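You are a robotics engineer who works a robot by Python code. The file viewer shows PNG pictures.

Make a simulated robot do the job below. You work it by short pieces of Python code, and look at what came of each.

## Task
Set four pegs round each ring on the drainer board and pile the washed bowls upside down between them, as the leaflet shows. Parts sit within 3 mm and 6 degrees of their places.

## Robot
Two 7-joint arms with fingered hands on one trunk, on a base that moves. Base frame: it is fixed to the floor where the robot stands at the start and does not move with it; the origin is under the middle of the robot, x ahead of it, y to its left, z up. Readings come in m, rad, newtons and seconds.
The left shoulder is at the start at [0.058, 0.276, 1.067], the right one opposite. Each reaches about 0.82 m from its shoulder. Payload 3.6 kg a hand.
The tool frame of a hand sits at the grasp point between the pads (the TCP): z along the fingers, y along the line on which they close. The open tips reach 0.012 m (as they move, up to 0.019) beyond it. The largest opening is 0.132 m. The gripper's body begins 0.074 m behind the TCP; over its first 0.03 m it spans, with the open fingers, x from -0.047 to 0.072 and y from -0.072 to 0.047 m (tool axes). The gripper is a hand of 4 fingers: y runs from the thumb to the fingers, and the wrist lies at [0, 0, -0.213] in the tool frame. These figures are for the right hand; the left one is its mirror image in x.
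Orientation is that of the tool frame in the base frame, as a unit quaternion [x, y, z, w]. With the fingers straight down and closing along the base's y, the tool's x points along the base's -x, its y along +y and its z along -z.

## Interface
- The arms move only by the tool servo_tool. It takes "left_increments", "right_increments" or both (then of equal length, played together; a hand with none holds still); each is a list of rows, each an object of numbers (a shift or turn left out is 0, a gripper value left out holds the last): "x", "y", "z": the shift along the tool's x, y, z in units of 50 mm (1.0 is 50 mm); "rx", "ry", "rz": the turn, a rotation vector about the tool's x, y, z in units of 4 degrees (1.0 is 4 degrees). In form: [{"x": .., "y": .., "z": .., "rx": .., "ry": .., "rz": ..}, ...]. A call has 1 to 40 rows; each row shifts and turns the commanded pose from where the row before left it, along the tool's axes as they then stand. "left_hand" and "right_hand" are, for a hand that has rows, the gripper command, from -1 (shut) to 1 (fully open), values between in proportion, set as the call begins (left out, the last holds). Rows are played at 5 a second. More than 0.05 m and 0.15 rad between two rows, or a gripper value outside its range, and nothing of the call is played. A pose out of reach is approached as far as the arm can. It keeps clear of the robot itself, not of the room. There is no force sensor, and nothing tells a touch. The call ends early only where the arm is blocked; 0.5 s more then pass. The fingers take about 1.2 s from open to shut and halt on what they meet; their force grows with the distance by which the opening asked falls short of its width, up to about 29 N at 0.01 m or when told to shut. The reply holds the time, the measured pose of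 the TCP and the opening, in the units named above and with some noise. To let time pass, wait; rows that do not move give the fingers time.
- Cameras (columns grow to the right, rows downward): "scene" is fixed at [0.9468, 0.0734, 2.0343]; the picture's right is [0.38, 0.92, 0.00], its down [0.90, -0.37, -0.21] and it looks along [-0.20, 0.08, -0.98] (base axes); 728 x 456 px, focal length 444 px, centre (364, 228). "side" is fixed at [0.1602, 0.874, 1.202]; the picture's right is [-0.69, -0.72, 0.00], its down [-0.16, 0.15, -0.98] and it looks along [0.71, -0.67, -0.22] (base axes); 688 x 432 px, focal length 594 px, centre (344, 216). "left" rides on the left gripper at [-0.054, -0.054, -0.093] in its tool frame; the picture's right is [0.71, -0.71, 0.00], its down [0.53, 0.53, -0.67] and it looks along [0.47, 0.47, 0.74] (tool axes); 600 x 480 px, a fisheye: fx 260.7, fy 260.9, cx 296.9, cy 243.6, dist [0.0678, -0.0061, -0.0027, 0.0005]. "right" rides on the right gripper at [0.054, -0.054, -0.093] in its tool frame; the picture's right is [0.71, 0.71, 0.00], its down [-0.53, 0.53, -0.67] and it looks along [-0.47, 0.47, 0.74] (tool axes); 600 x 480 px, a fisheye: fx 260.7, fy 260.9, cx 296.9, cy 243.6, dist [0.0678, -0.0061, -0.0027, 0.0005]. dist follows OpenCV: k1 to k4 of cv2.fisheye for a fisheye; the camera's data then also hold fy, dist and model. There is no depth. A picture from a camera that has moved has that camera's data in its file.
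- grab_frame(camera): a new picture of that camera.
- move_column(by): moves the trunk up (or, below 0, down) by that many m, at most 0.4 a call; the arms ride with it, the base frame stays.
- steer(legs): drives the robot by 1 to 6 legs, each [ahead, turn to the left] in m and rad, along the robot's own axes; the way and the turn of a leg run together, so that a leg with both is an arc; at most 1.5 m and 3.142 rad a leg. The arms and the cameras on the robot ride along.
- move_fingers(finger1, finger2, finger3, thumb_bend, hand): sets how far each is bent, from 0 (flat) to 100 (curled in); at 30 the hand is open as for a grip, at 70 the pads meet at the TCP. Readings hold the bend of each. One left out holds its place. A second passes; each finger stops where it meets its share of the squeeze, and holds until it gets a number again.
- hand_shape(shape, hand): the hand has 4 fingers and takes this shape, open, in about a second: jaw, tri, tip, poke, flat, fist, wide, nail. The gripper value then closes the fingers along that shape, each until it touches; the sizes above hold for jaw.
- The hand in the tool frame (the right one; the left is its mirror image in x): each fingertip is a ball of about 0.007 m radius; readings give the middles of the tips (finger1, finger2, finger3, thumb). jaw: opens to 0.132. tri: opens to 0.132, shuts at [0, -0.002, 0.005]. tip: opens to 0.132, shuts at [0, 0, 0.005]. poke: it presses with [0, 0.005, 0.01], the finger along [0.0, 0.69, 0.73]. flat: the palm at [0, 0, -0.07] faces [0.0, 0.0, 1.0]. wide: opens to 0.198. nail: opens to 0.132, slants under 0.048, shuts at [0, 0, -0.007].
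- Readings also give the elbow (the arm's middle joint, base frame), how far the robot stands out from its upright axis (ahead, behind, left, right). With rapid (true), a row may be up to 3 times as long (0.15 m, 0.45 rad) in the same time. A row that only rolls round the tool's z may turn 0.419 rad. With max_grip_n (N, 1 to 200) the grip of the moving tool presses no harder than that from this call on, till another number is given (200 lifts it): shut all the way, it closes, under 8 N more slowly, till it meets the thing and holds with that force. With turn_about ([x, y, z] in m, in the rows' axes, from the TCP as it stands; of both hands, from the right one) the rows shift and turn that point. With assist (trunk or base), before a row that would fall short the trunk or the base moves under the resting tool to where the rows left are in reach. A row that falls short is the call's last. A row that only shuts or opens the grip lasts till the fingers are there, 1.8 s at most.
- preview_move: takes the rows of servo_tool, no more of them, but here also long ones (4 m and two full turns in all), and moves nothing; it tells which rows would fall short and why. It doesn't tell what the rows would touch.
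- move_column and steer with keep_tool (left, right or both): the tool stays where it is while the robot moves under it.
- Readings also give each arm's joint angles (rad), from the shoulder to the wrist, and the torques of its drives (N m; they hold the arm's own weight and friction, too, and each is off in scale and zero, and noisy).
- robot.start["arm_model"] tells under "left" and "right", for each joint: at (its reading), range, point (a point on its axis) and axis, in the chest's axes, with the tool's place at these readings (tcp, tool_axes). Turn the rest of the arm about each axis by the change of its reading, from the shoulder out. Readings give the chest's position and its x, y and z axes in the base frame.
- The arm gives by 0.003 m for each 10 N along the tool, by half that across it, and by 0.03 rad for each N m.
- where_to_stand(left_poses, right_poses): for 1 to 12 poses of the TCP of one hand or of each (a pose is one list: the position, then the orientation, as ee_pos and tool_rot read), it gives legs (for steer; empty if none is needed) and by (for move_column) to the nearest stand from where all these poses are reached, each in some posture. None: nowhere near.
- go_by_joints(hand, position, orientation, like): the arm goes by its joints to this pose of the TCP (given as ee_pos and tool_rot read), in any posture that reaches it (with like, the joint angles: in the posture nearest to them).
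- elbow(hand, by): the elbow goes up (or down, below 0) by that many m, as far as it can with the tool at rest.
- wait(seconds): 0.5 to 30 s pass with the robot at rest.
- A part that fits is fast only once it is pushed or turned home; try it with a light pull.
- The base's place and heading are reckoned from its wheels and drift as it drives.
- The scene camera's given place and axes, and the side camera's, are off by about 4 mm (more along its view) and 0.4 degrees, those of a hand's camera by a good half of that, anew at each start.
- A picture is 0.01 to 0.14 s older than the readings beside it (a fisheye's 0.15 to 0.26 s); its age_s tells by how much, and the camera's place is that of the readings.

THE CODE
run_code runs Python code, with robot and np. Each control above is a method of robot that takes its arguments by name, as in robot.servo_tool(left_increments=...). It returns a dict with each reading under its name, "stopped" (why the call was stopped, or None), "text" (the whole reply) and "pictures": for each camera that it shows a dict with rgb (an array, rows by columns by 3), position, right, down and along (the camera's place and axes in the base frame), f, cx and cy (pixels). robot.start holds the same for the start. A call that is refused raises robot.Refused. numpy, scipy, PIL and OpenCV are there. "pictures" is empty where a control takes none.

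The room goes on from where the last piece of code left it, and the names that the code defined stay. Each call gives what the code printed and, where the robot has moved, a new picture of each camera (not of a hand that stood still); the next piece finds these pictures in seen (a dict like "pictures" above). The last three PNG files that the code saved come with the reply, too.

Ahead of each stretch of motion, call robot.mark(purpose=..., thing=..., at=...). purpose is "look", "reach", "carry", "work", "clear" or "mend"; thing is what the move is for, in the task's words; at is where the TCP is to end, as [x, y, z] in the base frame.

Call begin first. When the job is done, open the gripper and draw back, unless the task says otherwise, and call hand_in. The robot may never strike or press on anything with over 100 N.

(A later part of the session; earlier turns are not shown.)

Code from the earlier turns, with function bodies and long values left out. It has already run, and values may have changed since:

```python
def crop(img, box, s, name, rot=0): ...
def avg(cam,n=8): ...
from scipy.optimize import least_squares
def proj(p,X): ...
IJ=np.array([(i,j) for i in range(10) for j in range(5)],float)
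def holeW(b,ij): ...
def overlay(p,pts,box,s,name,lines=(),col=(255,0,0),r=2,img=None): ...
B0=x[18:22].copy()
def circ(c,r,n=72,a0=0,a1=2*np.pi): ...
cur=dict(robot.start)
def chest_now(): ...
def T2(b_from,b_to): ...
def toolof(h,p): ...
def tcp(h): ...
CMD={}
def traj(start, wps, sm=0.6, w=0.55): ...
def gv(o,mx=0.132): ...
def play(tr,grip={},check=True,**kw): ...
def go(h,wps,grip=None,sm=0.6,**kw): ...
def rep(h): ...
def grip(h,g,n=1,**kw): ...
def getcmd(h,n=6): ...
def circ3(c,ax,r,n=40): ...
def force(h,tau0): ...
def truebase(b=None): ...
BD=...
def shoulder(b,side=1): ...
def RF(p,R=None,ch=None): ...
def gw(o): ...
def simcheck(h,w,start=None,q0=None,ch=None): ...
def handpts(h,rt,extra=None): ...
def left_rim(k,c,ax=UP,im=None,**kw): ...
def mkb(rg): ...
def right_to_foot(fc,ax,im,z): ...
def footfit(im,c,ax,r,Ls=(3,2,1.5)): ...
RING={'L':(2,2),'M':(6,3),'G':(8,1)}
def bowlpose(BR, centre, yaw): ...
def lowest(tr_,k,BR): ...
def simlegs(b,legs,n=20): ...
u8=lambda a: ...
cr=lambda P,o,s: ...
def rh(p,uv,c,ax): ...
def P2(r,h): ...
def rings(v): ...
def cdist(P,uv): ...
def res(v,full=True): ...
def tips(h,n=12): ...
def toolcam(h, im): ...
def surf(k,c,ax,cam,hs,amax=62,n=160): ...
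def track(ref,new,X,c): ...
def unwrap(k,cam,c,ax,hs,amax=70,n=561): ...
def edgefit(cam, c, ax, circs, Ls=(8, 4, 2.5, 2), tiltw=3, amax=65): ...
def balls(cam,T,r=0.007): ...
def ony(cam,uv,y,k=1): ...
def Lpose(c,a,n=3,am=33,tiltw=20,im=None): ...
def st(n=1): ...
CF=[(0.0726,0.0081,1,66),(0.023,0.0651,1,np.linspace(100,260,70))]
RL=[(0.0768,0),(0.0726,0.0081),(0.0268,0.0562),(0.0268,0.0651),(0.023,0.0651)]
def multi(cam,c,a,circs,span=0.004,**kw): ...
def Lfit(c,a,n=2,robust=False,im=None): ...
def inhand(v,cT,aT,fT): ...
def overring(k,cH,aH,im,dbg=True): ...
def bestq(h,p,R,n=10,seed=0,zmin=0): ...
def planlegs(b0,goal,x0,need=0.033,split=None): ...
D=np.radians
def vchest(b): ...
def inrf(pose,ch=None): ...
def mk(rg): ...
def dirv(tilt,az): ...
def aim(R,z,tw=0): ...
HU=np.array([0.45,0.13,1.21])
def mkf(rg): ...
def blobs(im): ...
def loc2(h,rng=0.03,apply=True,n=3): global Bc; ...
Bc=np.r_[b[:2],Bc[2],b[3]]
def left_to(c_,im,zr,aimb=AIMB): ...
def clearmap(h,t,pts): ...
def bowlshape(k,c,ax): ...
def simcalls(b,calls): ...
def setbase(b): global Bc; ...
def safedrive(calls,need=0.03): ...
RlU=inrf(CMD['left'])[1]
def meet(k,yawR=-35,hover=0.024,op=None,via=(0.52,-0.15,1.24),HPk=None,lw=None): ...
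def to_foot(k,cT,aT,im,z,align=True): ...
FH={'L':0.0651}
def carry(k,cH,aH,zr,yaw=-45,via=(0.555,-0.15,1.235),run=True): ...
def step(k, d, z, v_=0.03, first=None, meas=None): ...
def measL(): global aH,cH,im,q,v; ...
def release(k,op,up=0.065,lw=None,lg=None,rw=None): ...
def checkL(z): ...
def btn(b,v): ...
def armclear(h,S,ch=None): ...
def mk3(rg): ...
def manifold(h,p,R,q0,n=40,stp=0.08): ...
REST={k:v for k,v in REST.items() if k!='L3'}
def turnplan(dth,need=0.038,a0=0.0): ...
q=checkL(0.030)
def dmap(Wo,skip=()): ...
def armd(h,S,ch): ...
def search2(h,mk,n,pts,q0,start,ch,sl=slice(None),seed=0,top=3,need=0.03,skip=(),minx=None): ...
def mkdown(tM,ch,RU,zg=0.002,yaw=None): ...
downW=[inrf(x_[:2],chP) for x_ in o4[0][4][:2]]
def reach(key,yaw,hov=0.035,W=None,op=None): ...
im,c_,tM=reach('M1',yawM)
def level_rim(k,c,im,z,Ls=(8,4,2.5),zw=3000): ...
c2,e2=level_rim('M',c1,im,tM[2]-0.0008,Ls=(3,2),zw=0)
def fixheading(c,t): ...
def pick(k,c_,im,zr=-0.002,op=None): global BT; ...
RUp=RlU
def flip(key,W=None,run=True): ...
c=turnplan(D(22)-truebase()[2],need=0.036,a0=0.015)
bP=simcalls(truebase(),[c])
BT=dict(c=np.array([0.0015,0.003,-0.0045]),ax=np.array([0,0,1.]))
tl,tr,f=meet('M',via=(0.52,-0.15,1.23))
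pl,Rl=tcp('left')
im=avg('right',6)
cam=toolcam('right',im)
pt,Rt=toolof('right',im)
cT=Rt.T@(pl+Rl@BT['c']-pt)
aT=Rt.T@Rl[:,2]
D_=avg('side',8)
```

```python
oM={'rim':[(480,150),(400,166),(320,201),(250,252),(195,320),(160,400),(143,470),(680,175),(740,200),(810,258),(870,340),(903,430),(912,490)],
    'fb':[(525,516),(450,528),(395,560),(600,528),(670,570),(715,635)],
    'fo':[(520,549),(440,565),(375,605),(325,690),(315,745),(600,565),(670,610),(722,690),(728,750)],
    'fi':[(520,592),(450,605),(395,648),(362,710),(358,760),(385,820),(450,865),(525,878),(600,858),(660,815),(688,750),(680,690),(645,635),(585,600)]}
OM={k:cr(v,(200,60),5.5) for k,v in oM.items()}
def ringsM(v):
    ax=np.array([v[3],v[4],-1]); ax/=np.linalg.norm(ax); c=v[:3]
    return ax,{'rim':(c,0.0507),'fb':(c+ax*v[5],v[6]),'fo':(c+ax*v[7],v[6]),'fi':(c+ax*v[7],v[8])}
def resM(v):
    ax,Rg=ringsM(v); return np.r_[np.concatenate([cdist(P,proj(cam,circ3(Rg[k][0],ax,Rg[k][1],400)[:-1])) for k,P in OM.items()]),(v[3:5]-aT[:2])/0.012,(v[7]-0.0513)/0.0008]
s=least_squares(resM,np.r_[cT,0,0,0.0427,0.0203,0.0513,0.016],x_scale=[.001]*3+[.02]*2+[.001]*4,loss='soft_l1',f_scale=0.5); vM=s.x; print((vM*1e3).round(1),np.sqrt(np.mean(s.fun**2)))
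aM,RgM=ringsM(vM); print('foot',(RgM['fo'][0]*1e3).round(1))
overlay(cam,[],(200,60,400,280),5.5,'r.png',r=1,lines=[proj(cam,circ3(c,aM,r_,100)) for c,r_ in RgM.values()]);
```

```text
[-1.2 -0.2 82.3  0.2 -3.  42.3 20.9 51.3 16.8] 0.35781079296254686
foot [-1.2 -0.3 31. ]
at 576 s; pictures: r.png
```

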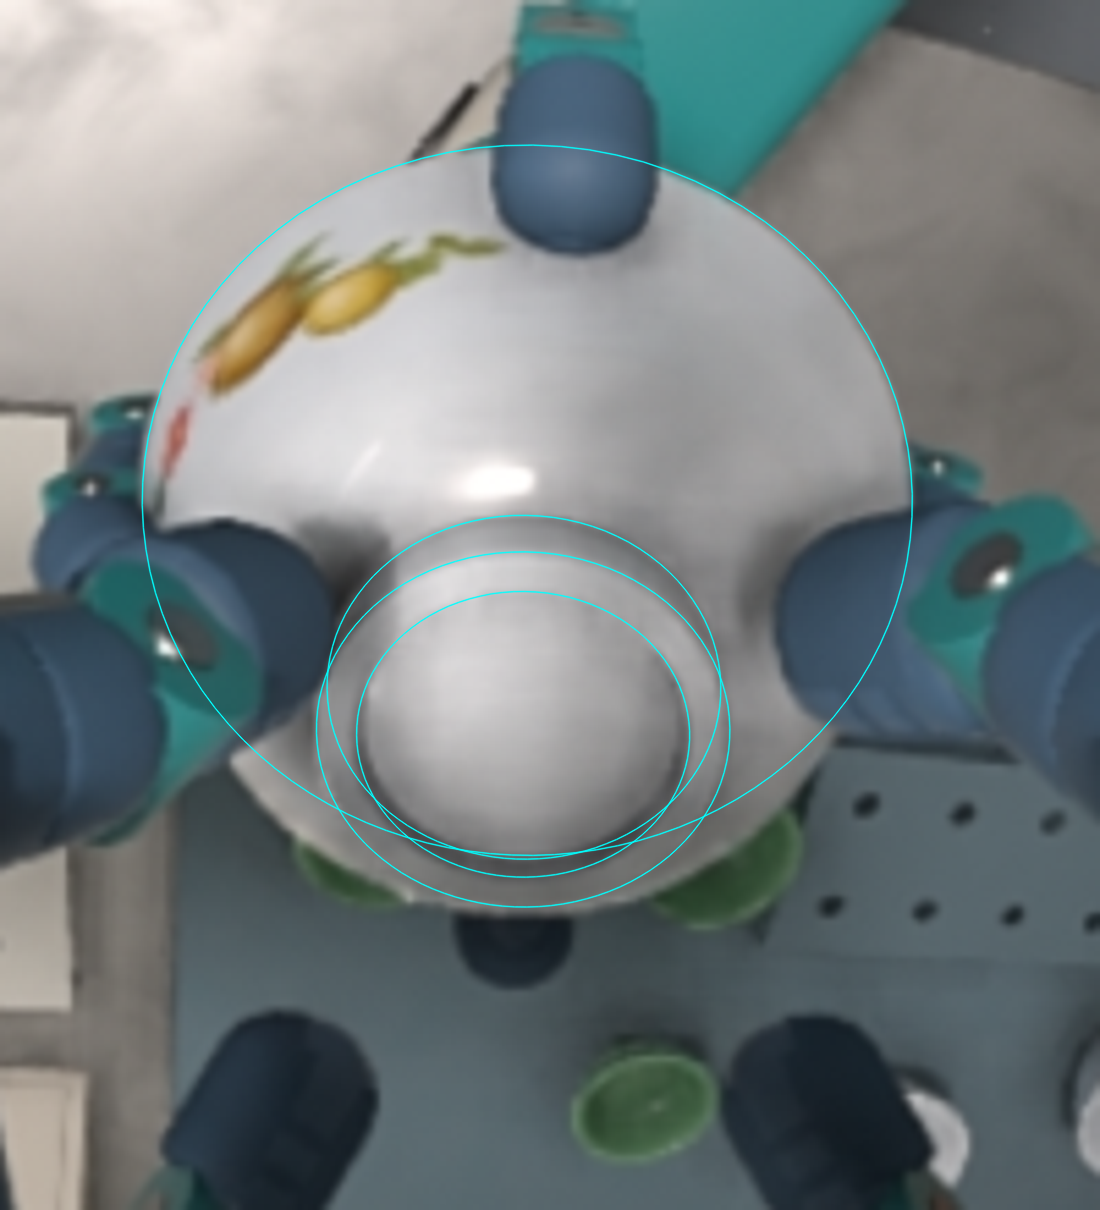

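```python
BD['M']['R']=0.050; BD['G']['R']=0.0321
CFS={'L':CF,'M':[(0.050,0.0,0,88),(0.0166,0.0506,1,np.linspace(85,275,70)),(0.0206,0.0417,1,np.linspace(-40,40,24))]}
RLS={'L':RL,'M':[(0.05,0),(0.0206,0.0417),(0.0206,0.0506),(0.0166,0.0506)]}; FH['M']=0.0506
def Kfit(k,c,a,n=3,robust=False,tiltw=25,span=0.003,show=True):
    im=avg('right',n); cam=toolcam('right',im); o=edgefit(cam,c,a,CFS[k],Ls=(4,2.5,2),tiltw=tiltw)
    if robust or o[2]<90: o=multi(cam,c,a,CFS[k],span=span,Ls=(4,2.5,2),tiltw=tiltw)
    print('rim',(o[0]*1e3).round(1),'foot',((o[0]+o[1]*FH[k])*1e3).round(1),np.degrees(o[1][:2]).round(1),o[2],round(o[3],2),'tips',(np.array(cur['right_fingertips'])*1e3).round(1).tolist(),cur['clock'])
    if show: overlay(cam,o[4],(190,60,410,290),5,'r.png',r=1,lines=[proj(cam,circ3(o[0]+o[1]*h,o[1],r_,100)) for r_,h in RLS[k]])
    return o[0],o[1],im,cam
cT,aT,im,cam=Kfit('M',cam['position']+(vM[:3]-cam['position'])*0.986,aM,robust=True)
f_=cT+aT*FH['M']; assert np.hypot(*f_[:2])<0.008 and 0.026<f_[2]<0.032
p,R,cw,aw=to_foot('M',cT,aT,im,0.0025,align=False)
go('right',[(p,R,0.03)],grip=gv(0.049)); tau0=np.array(cur['right_joint torques'])
pt,Rt=tcp('right'); cT,aT,im,cam=Kfit('M',Rt.T@(cw-pt),Rt.T@aw,robust=True)
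D_=avg('side',8); crop(D_['rgb'],(470,30,600,160),8,'d.png')
```

```text
rim [-0.8 -0.7 78.1] foot [ 0.2 -1.9 27.6] [ 1.2 -1.4] 167 0.17 tips [[33.0, 0.3, 5.0], [0.3, 32.4, 4.7], [-33.3, 0.1, 4.8], [-0.5, -33.8, 5.3]] 576.4
right tcp [0.5587 0.0871 1.2106] err mm [ 0.4 -2.4  0.6] rot err deg [-0.3   0.01 -0.  ] open 0.0484 t 578.7
rim [ 1.4  1.6 53.2] foot [2.3 0.5 2.6] [ 0.9 -1.2] 161 0.14 tips [[31.0, 0.2, 5.4], [0.3, 30.3, 4.7], [-31.4, 0.0, 4.4], [0.0, -30.9, 5.2]] 578.7
at 579 s; pictures: scene, right, side, r.png, d.png
```

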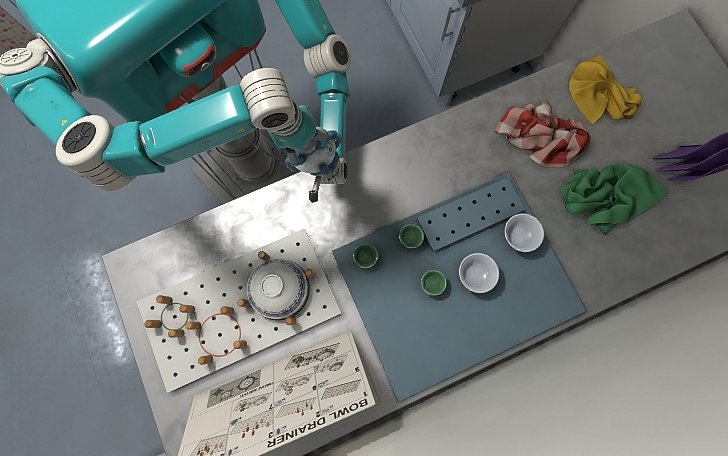

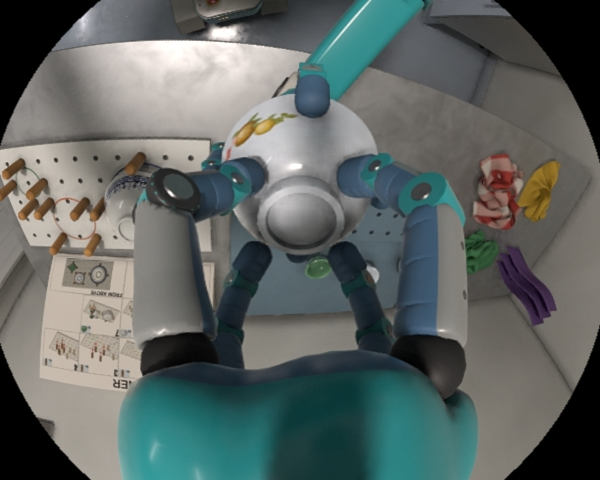

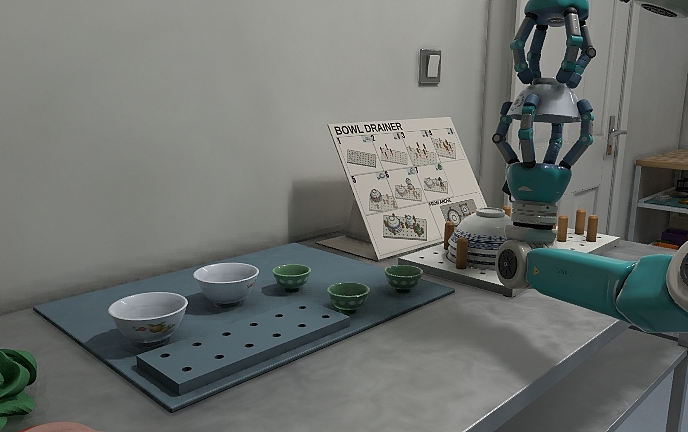

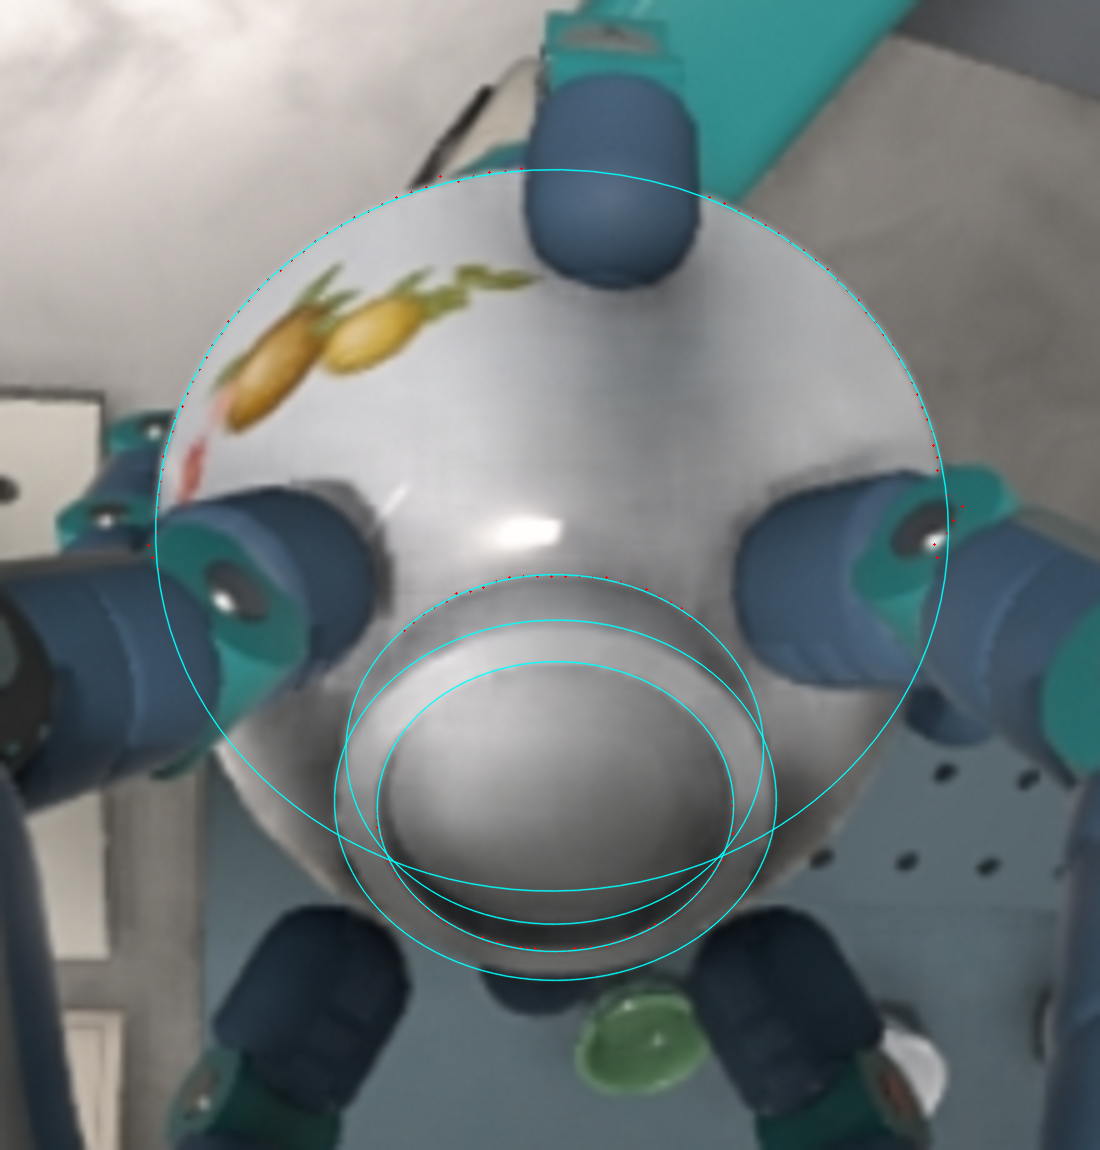

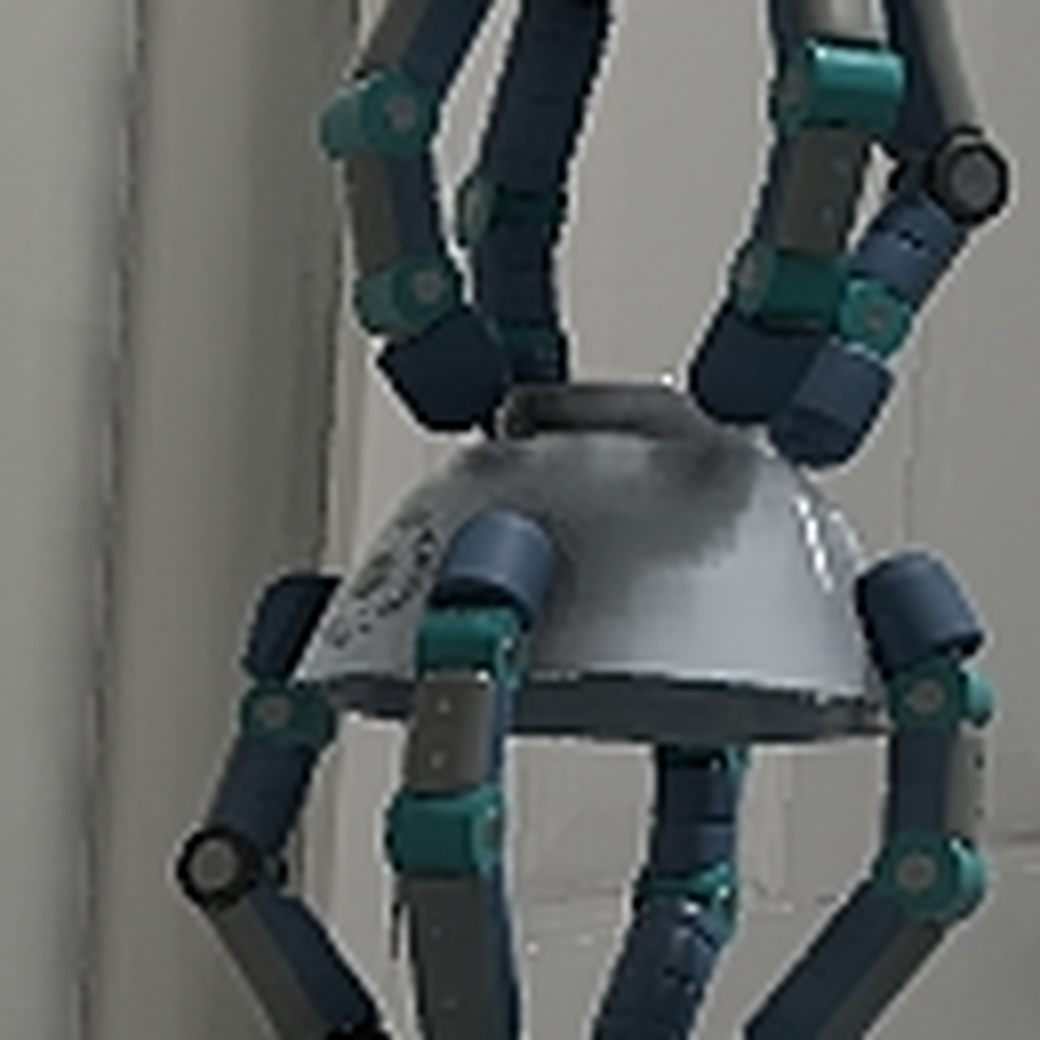

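```python
def close_foot(k,cT,aT,z,N,val):
    p0,R0=CMD['right']; dv=cT+aT*FH[k]-np.array([0.0015,-0.0002,z])
    if np.hypot(*dv[:2])<0.0013: dv[:2]=0
    else: play({'right':[(p0+R0@dv,R0)]},check=False)
    play({'right':[(p0+R0@dv,R0)]*6},{'right':val},check=False,max_grip_n=N); rep('right')
    return Kfit(k,cT-dv,aT)
cT,aT,im,cam=close_foot('M',cT,aT,0.0012,20,gv(0.014)); print(force('right',tau0),cur['right_bend'])
D_=avg('side',4); crop(D_['rgb'],(470,30,600,160),8,'d.png')
```

```text
right tcp [0.5587 0.0879 1.2101] err mm [ 0.5 -1.8  1.5] rot err deg [-0.28 -0.18 -0.06] open 0.0346 t 580.4
rim [ 1.2  1.8 52.1] foot [2.  1.  1.5] [ 0.9 -1. ] 150 0.17 tips [[24.5, 0.0, 5.2], [-0.4, 25.8, 6.2], [-24.3, -0.3, 4.5], [-0.2, -22.7, 5.0]] 580.4
[ 0.7626 -0.0754  0.3213] [60.0, 58.0, 59.0, 60.0]
at 580 s; pictures: scene, right, side, r.png, d.png
```

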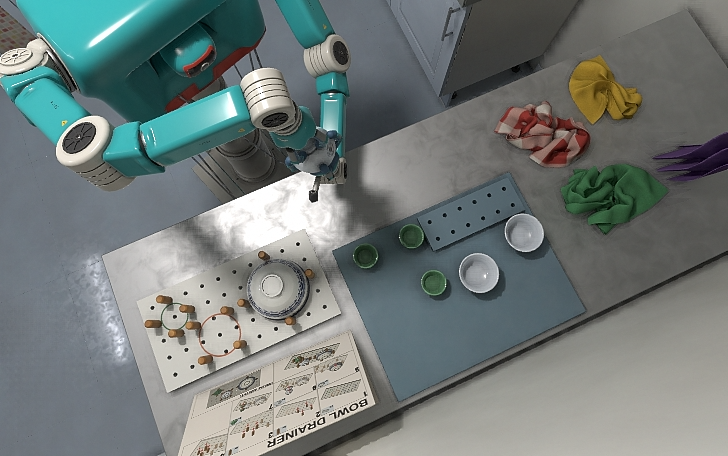

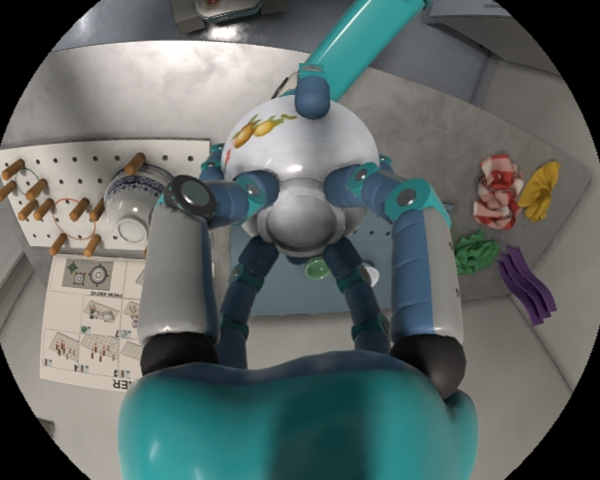

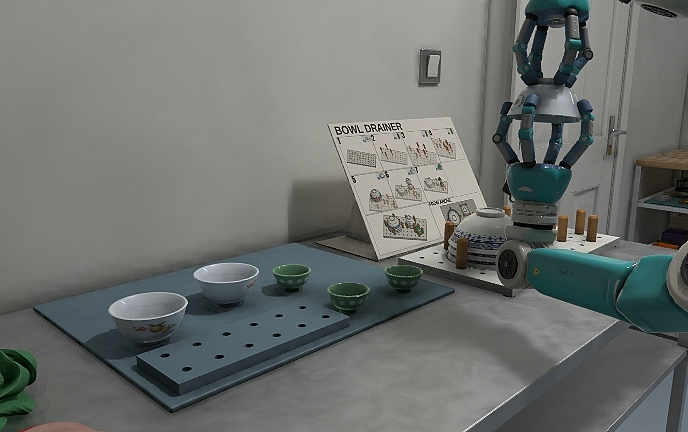

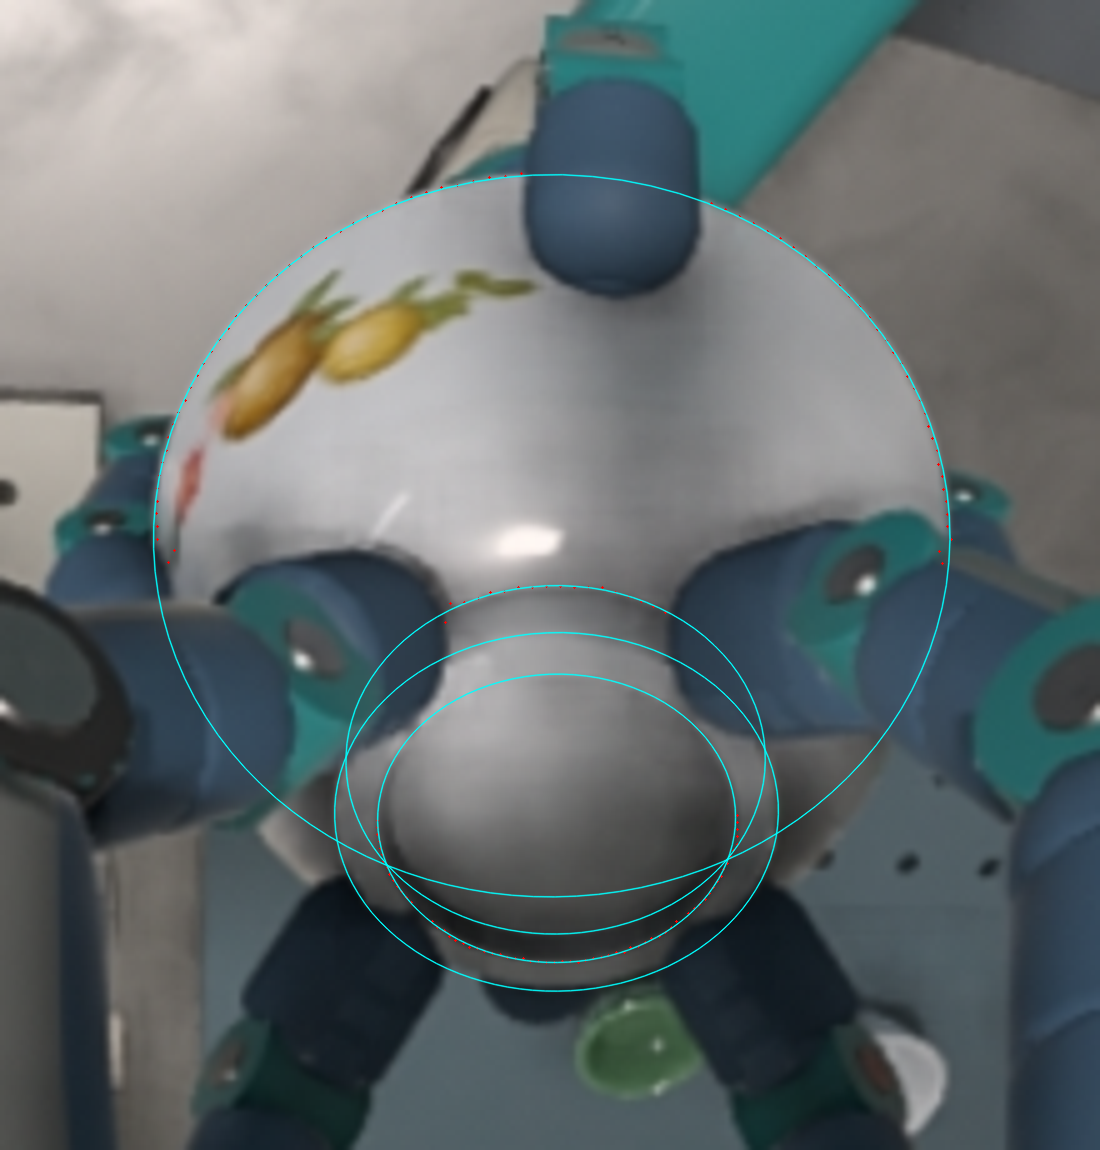

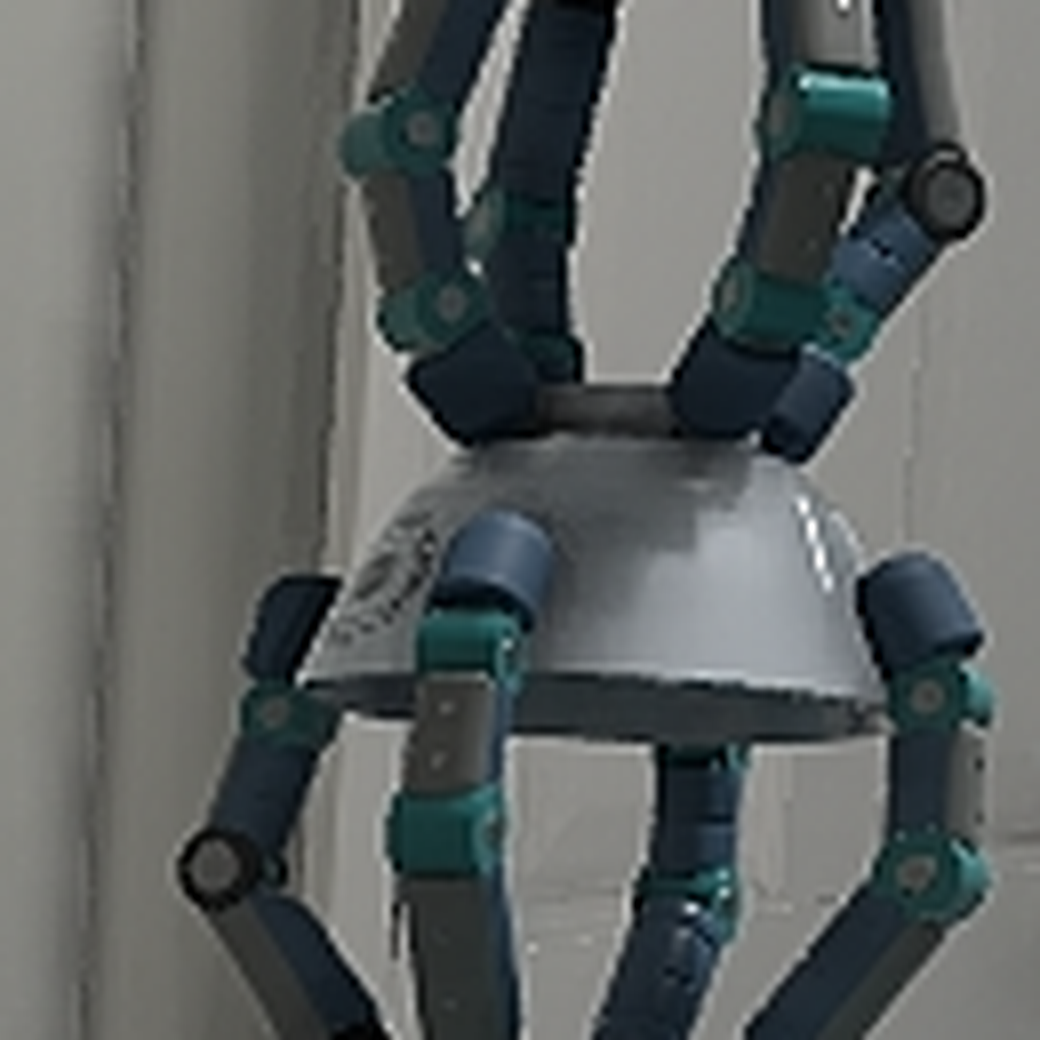

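```python
def letgo(k,op,cT,aT,dn_=0.012):
    robot.mark(purpose='clear',thing={'M':'medium','G':'green'}[k]+' bowl, left hand lets go',at=[float(x) for x in CMD['left'][0]])
    pl,Rl=CMD['left']; play({'left':[(pl,Rl)]*3+traj((pl,Rl),[(pl-Rl[:,2]*dn_,None,0.02)])},{'left':gw(op)},check=False); print(cur['left_opening'])
    return Kfit(k,cT,aT)
cH,aH,im,cam=letgo('M',0.12,cT,aT)
REST['pileL'][3]=0.06
carry('M',cH,aH,0.934,yaw=-45,via=(0.55,-0.13,1.225),run=False)
```

```text
0.1203
rim [ 1.4  1.1 52.1] foot [2.2 0.7 1.5] [ 0.9 -0.4] 166 0.17 tips [[24.5, 0.0, 5.2], [-0.4, 25.8, 6.2], [-24.3, -0.3, 4.5], [-0.2, -22.7, 5.0]] 583.9
right margin 0.22 step 0.06 err 0.000 [ 1.37  0.98 -1.44  0.98  1.74 -1.4  -0.21] elbow min z 1.24
gap to left [0.023 0.023 0.023 0.028 0.03  0.029 0.032 0.031 0.036 0.05  0.071 0.091 0.109 0.128 0.148 0.171 0.187 0.205 0.224 0.245]
{'pegs': 0.024}
at 584 s; pictures: scene, left, side, r.png
```

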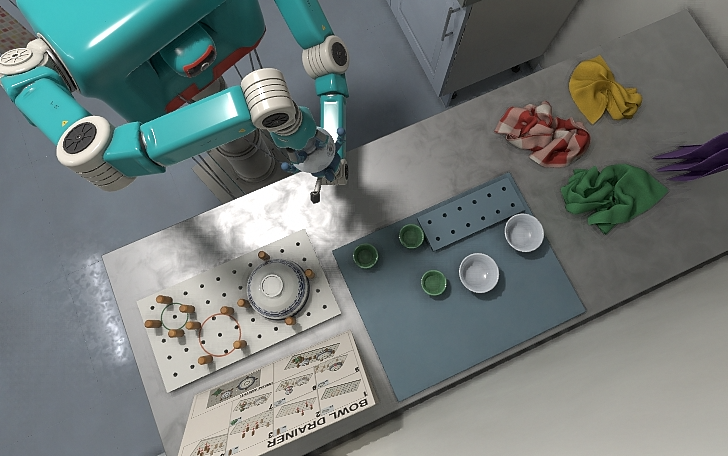

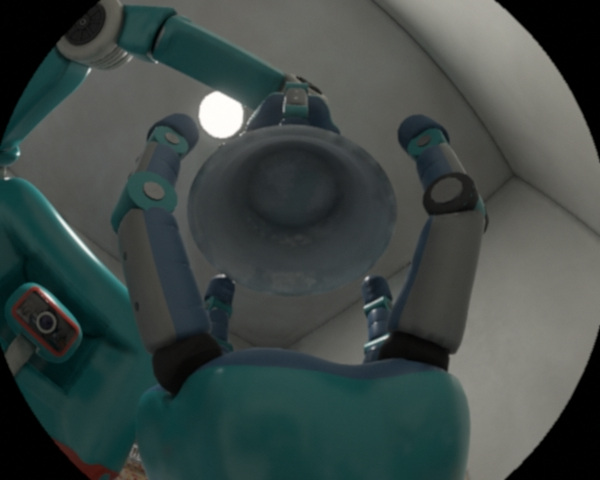

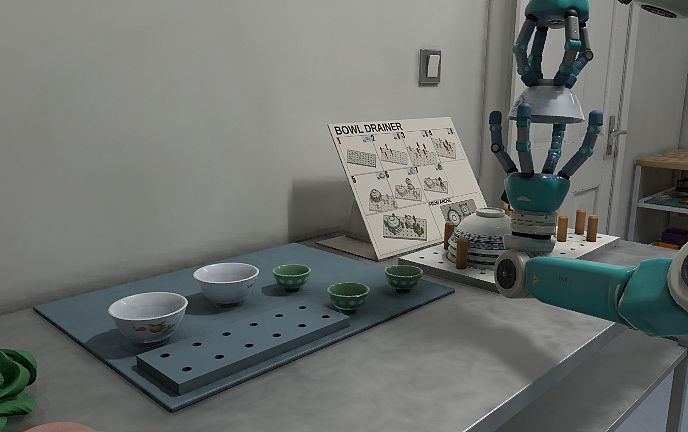

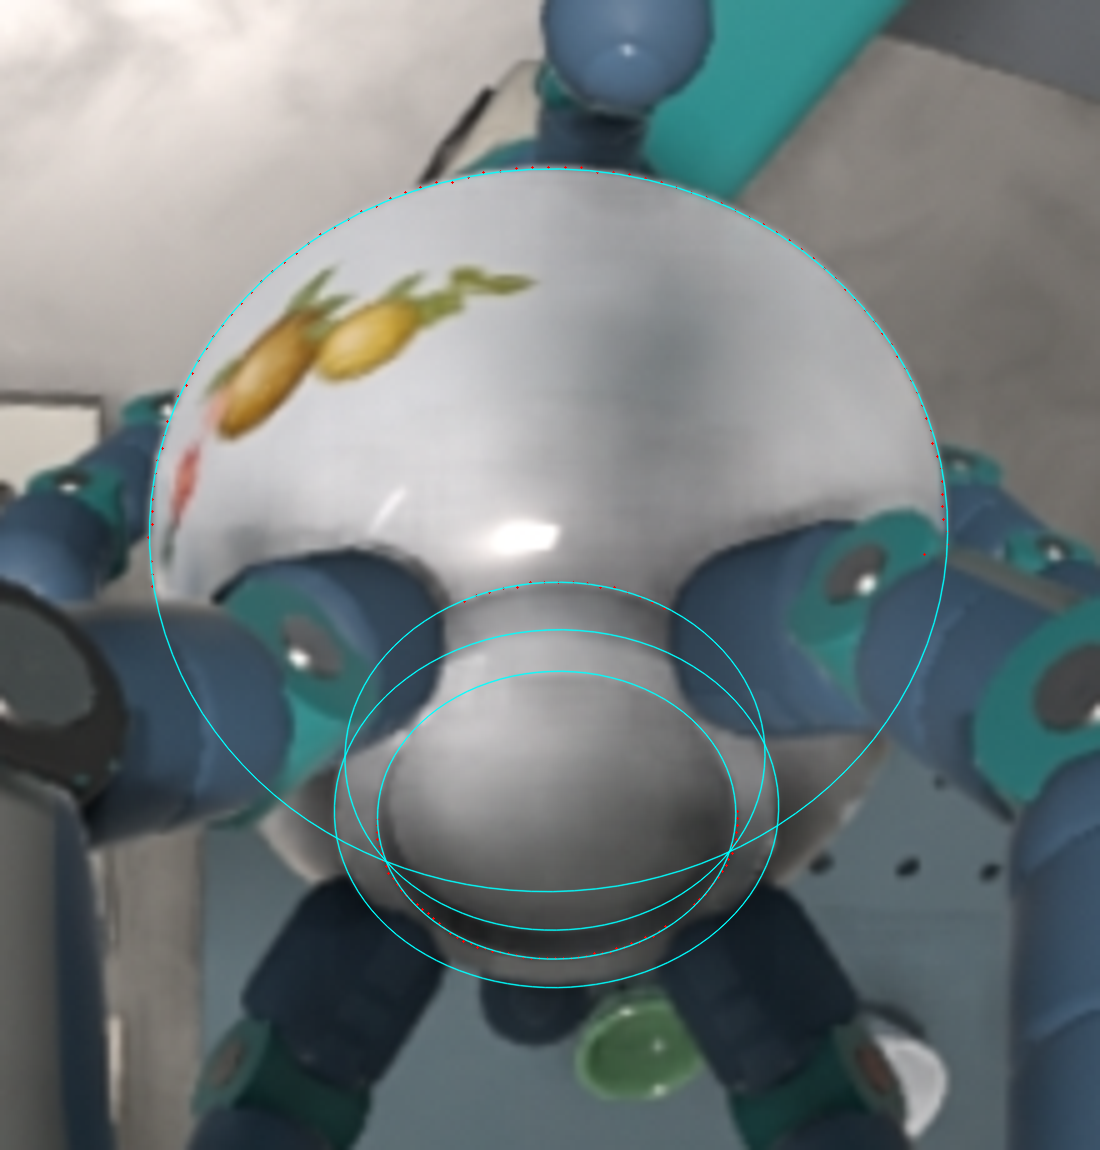

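```python
im_,b=loc2('right',rng=0.02)
carry('M',cH,aH,0.936,yaw=-45,via=(0.55,-0.13,1.225))
def measK(k):
    def f():
        global im,q
        c,a,im,cam=Kfit(k,cH,aH,n=2,show=False); d,aw,q=overring(k,cH,aH,im); ring=holeW(Bc,np.array([RING[k]]))[0]
        overlay(q,proj(q,holeW(Bc,IJ)),(60,0,540,380),2.5,'r.png',r=2,lines=[proj(q,circ(ring+d,BD[k]['R']))]); return d
    return f
measM=measK('M'); d=measM()
```

```text
right holes 13 0.1 [ 0.6654 -0.0232  0.868  -0.0001] was [ 0.6651 -0.0312  0.8674 -0.0168] base [ 0.1352 -0.0969  0.356 ]
base [ 0.1352 -0.0969] 20.4 clearance 0.051
right margin 0.22 step 0.06 err 0.000 [ 1.38  0.95 -1.44  0.93  1.74 -1.42 -0.21] elbow min z 1.24
gap to left [0.023 0.023 0.023 0.028 0.03  0.029 0.032 0.031 0.036 0.049 0.069 0.089 0.107 0.126 0.146 0.168 0.184 0.201 0.221 0.241]
{'pegs': 0.025}
right tcp [ 0.8022 -0.2952  0.9879] err mm [-0.1 -0.7 -0.2] rot err deg [-0.14 -0.05  0.01] open 0.0358 t 590.6
rim [ 1.6  1.3 52.1] foot [2.4 0.4 1.5] [ 0.9 -1. ] 143 0.18 tips [[24.5, 0.0, 5.2], [0.6, 24.0, 5.1], [-24.3, -0.3, 4.5], [-0.2, -22.7, 5.0]] 590.6
holes 8 0.07 bowl-ring mm [ 1.3 -1.6 65.9] tilt [-0.1  0.2] by arm alone [ 0.8  0.  68.4]
at 591 s; pictures: scene, right, side, r.png
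```

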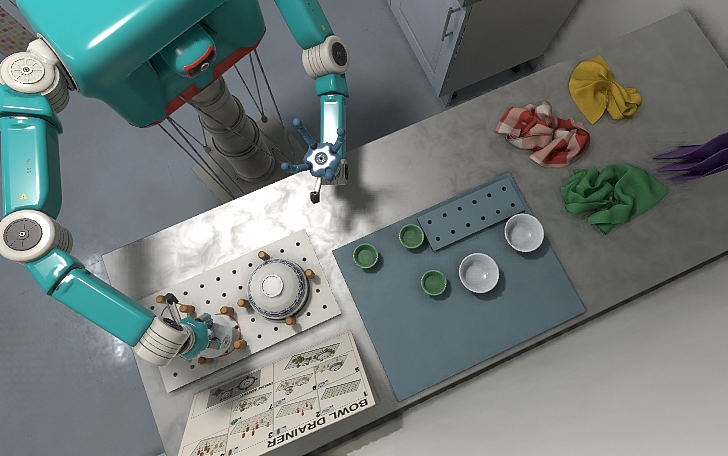

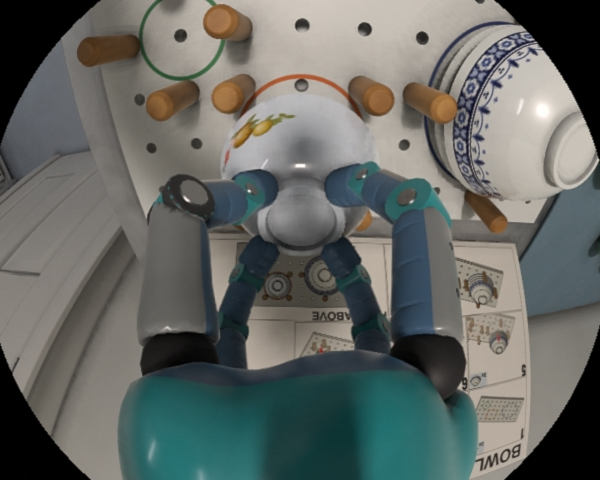

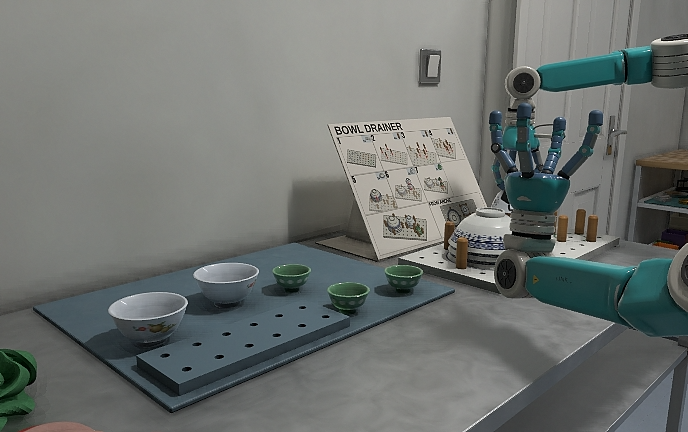

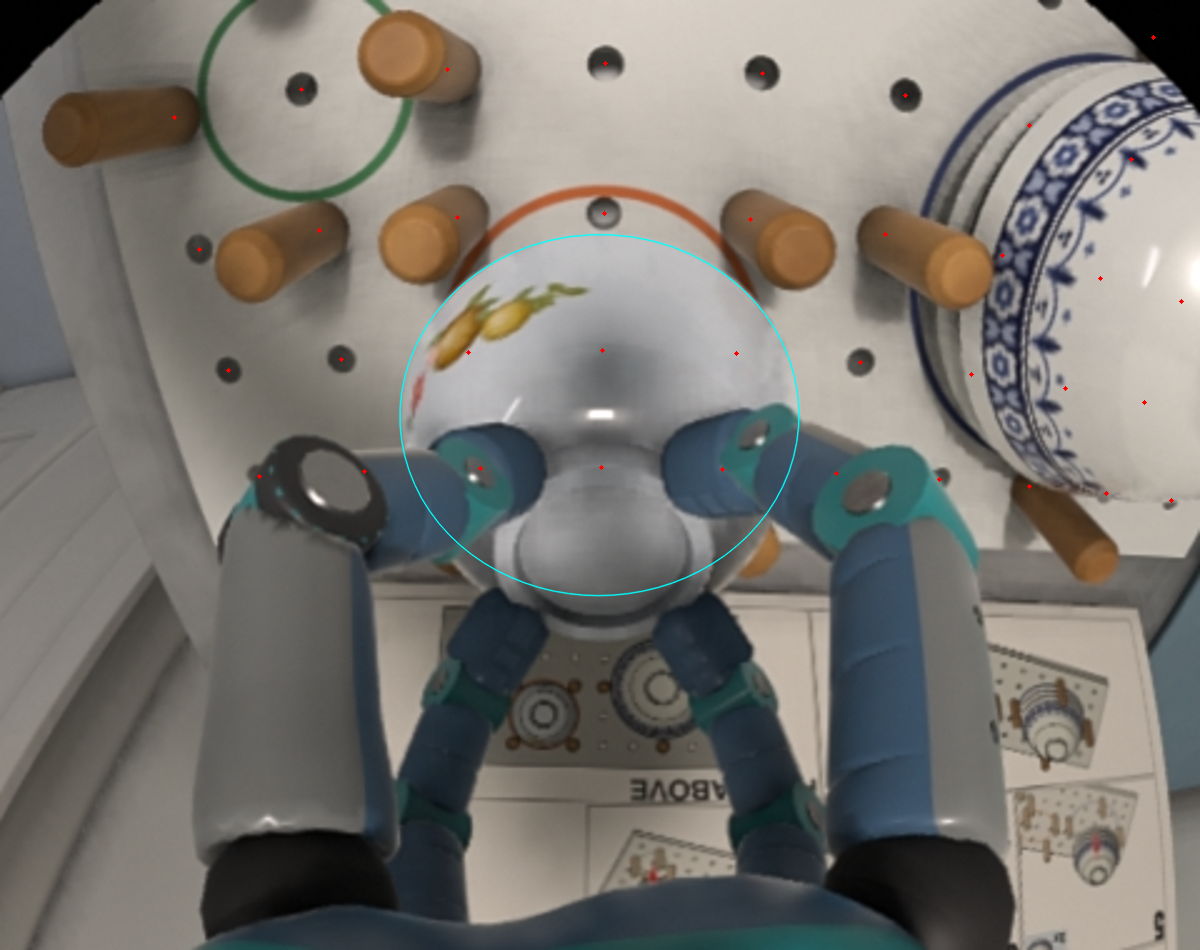

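```python
d=step('M',d,0.012,0.04,first=0.004,meas=measM); tau0=np.array(cur['right_joint torques'])
assert np.hypot(*d[:2])<0.003
d=step('M',d,-0.001,0.015,meas=measM); print(force('right',tau0))
```

```text
right tcp [ 0.7997 -0.2942  0.9351] err mm [-1.2 -1.2  0.9] rot err deg [-0.22 -0.03 -0.03] open 0.0356 t 593.3
rim [ 1.7  1.2 52.1] foot [2.5 0.4 1.5] [ 0.9 -0.9] 133 0.23 tips [[24.5, 0.0, 5.2], [0.6, 24.0, 5.1], [-24.3, -0.3, 4.5], [-0.2, -22.7, 5.0]] 593.3
holes 9 0.07 bowl-ring mm [ 0.2  1.3 12.1] tilt [-0.   0.3] by arm alone [-1.7  1.  15.5]
right tcp [ 0.8009 -0.2942  0.924 ] err mm [ 0.2 -0.   2.9] rot err deg [-0.18 -0.07  0.03] open 0.0362 t 595.4
rim [ 2.6 -0.3 50.7] foot [ 2.9 -0.1  0.1] [0.4 0.2] 122 0.29 tips [[24.5, 0.0, 5.2], [0.6, 24.0, 5.1], [-24.3, -0.3, 4.5], [0.4, -24.0, 5.0]] 595.4
holes 9 0.08 bowl-ring mm [ 1.2 -0.1  2.5] tilt [-0.3  0.2] by arm alone [-0.5  0.9  4.5]
[0.2013 0.303  8.6295]
at 595 s; pictures: scene, right, side, r.png
```

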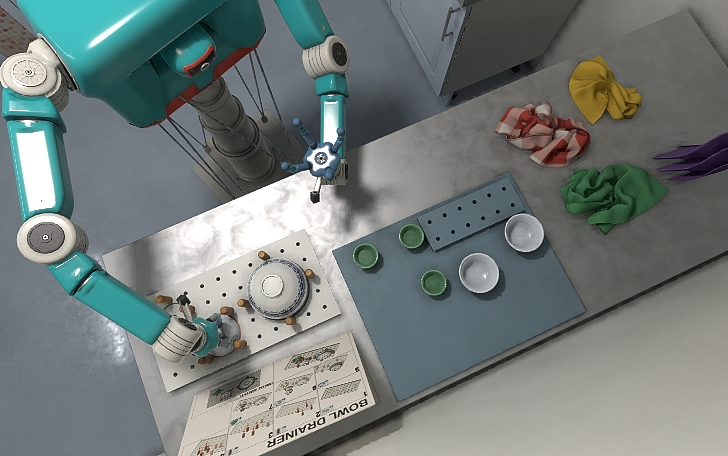

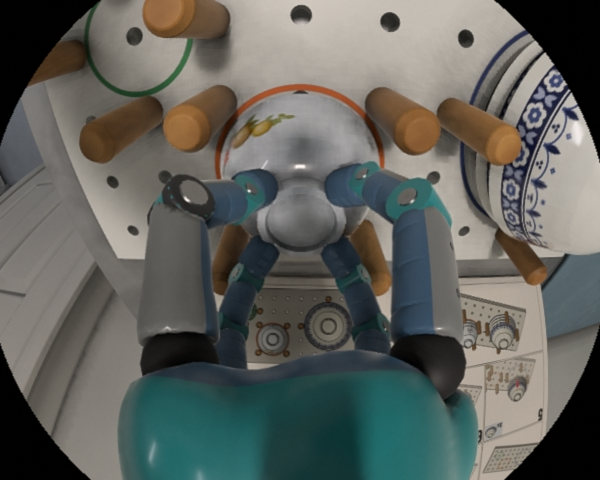

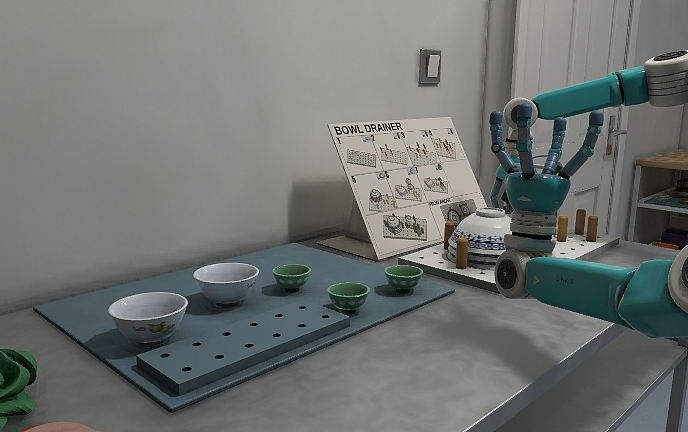

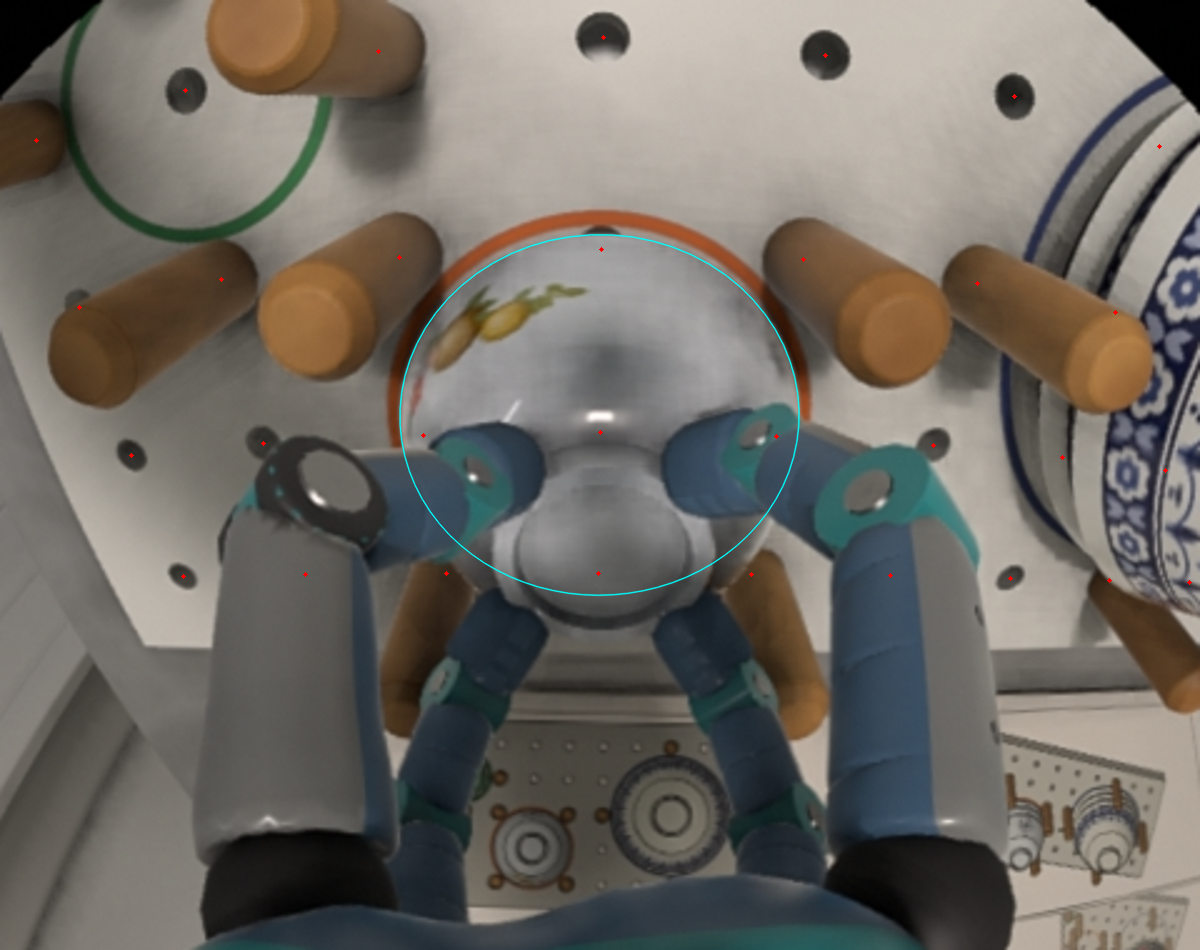

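```python
p0,R0=CMD['right']
go('right',[(p0+[-0.0004,0,0.002],None,0.01),(p0+[-0.0018,0,0.002],None,0.01)],check=False,sm=0.3); d=measM(); print(force('right',tau0))
```

```text
right tcp [ 0.7996 -0.2944  0.9249] err mm [ 0.6 -0.2  1.7] rot err deg [-0.16 -0.11  0.11] open 0.0358 t 596.7
rim [ 1.6  1.3 51.7] foot [2.6 0.3 1.1] [ 1.1 -1.1] 160 0.21 tips [[24.5, 0.0, 5.2], [0.6, 24.0, 5.1], [-24.3, -0.3, 4.5], [0.4, -24.0, 5.0]] 596.7
holes 8 0.06 bowl-ring mm [-0.5 -0.7  2.6] tilt [-0.2  0.3] by arm alone [-1.8  0.8  5.3]
[0.6194 1.0972 6.2539]
at 597 s; pictures: scene, side, r.png
```

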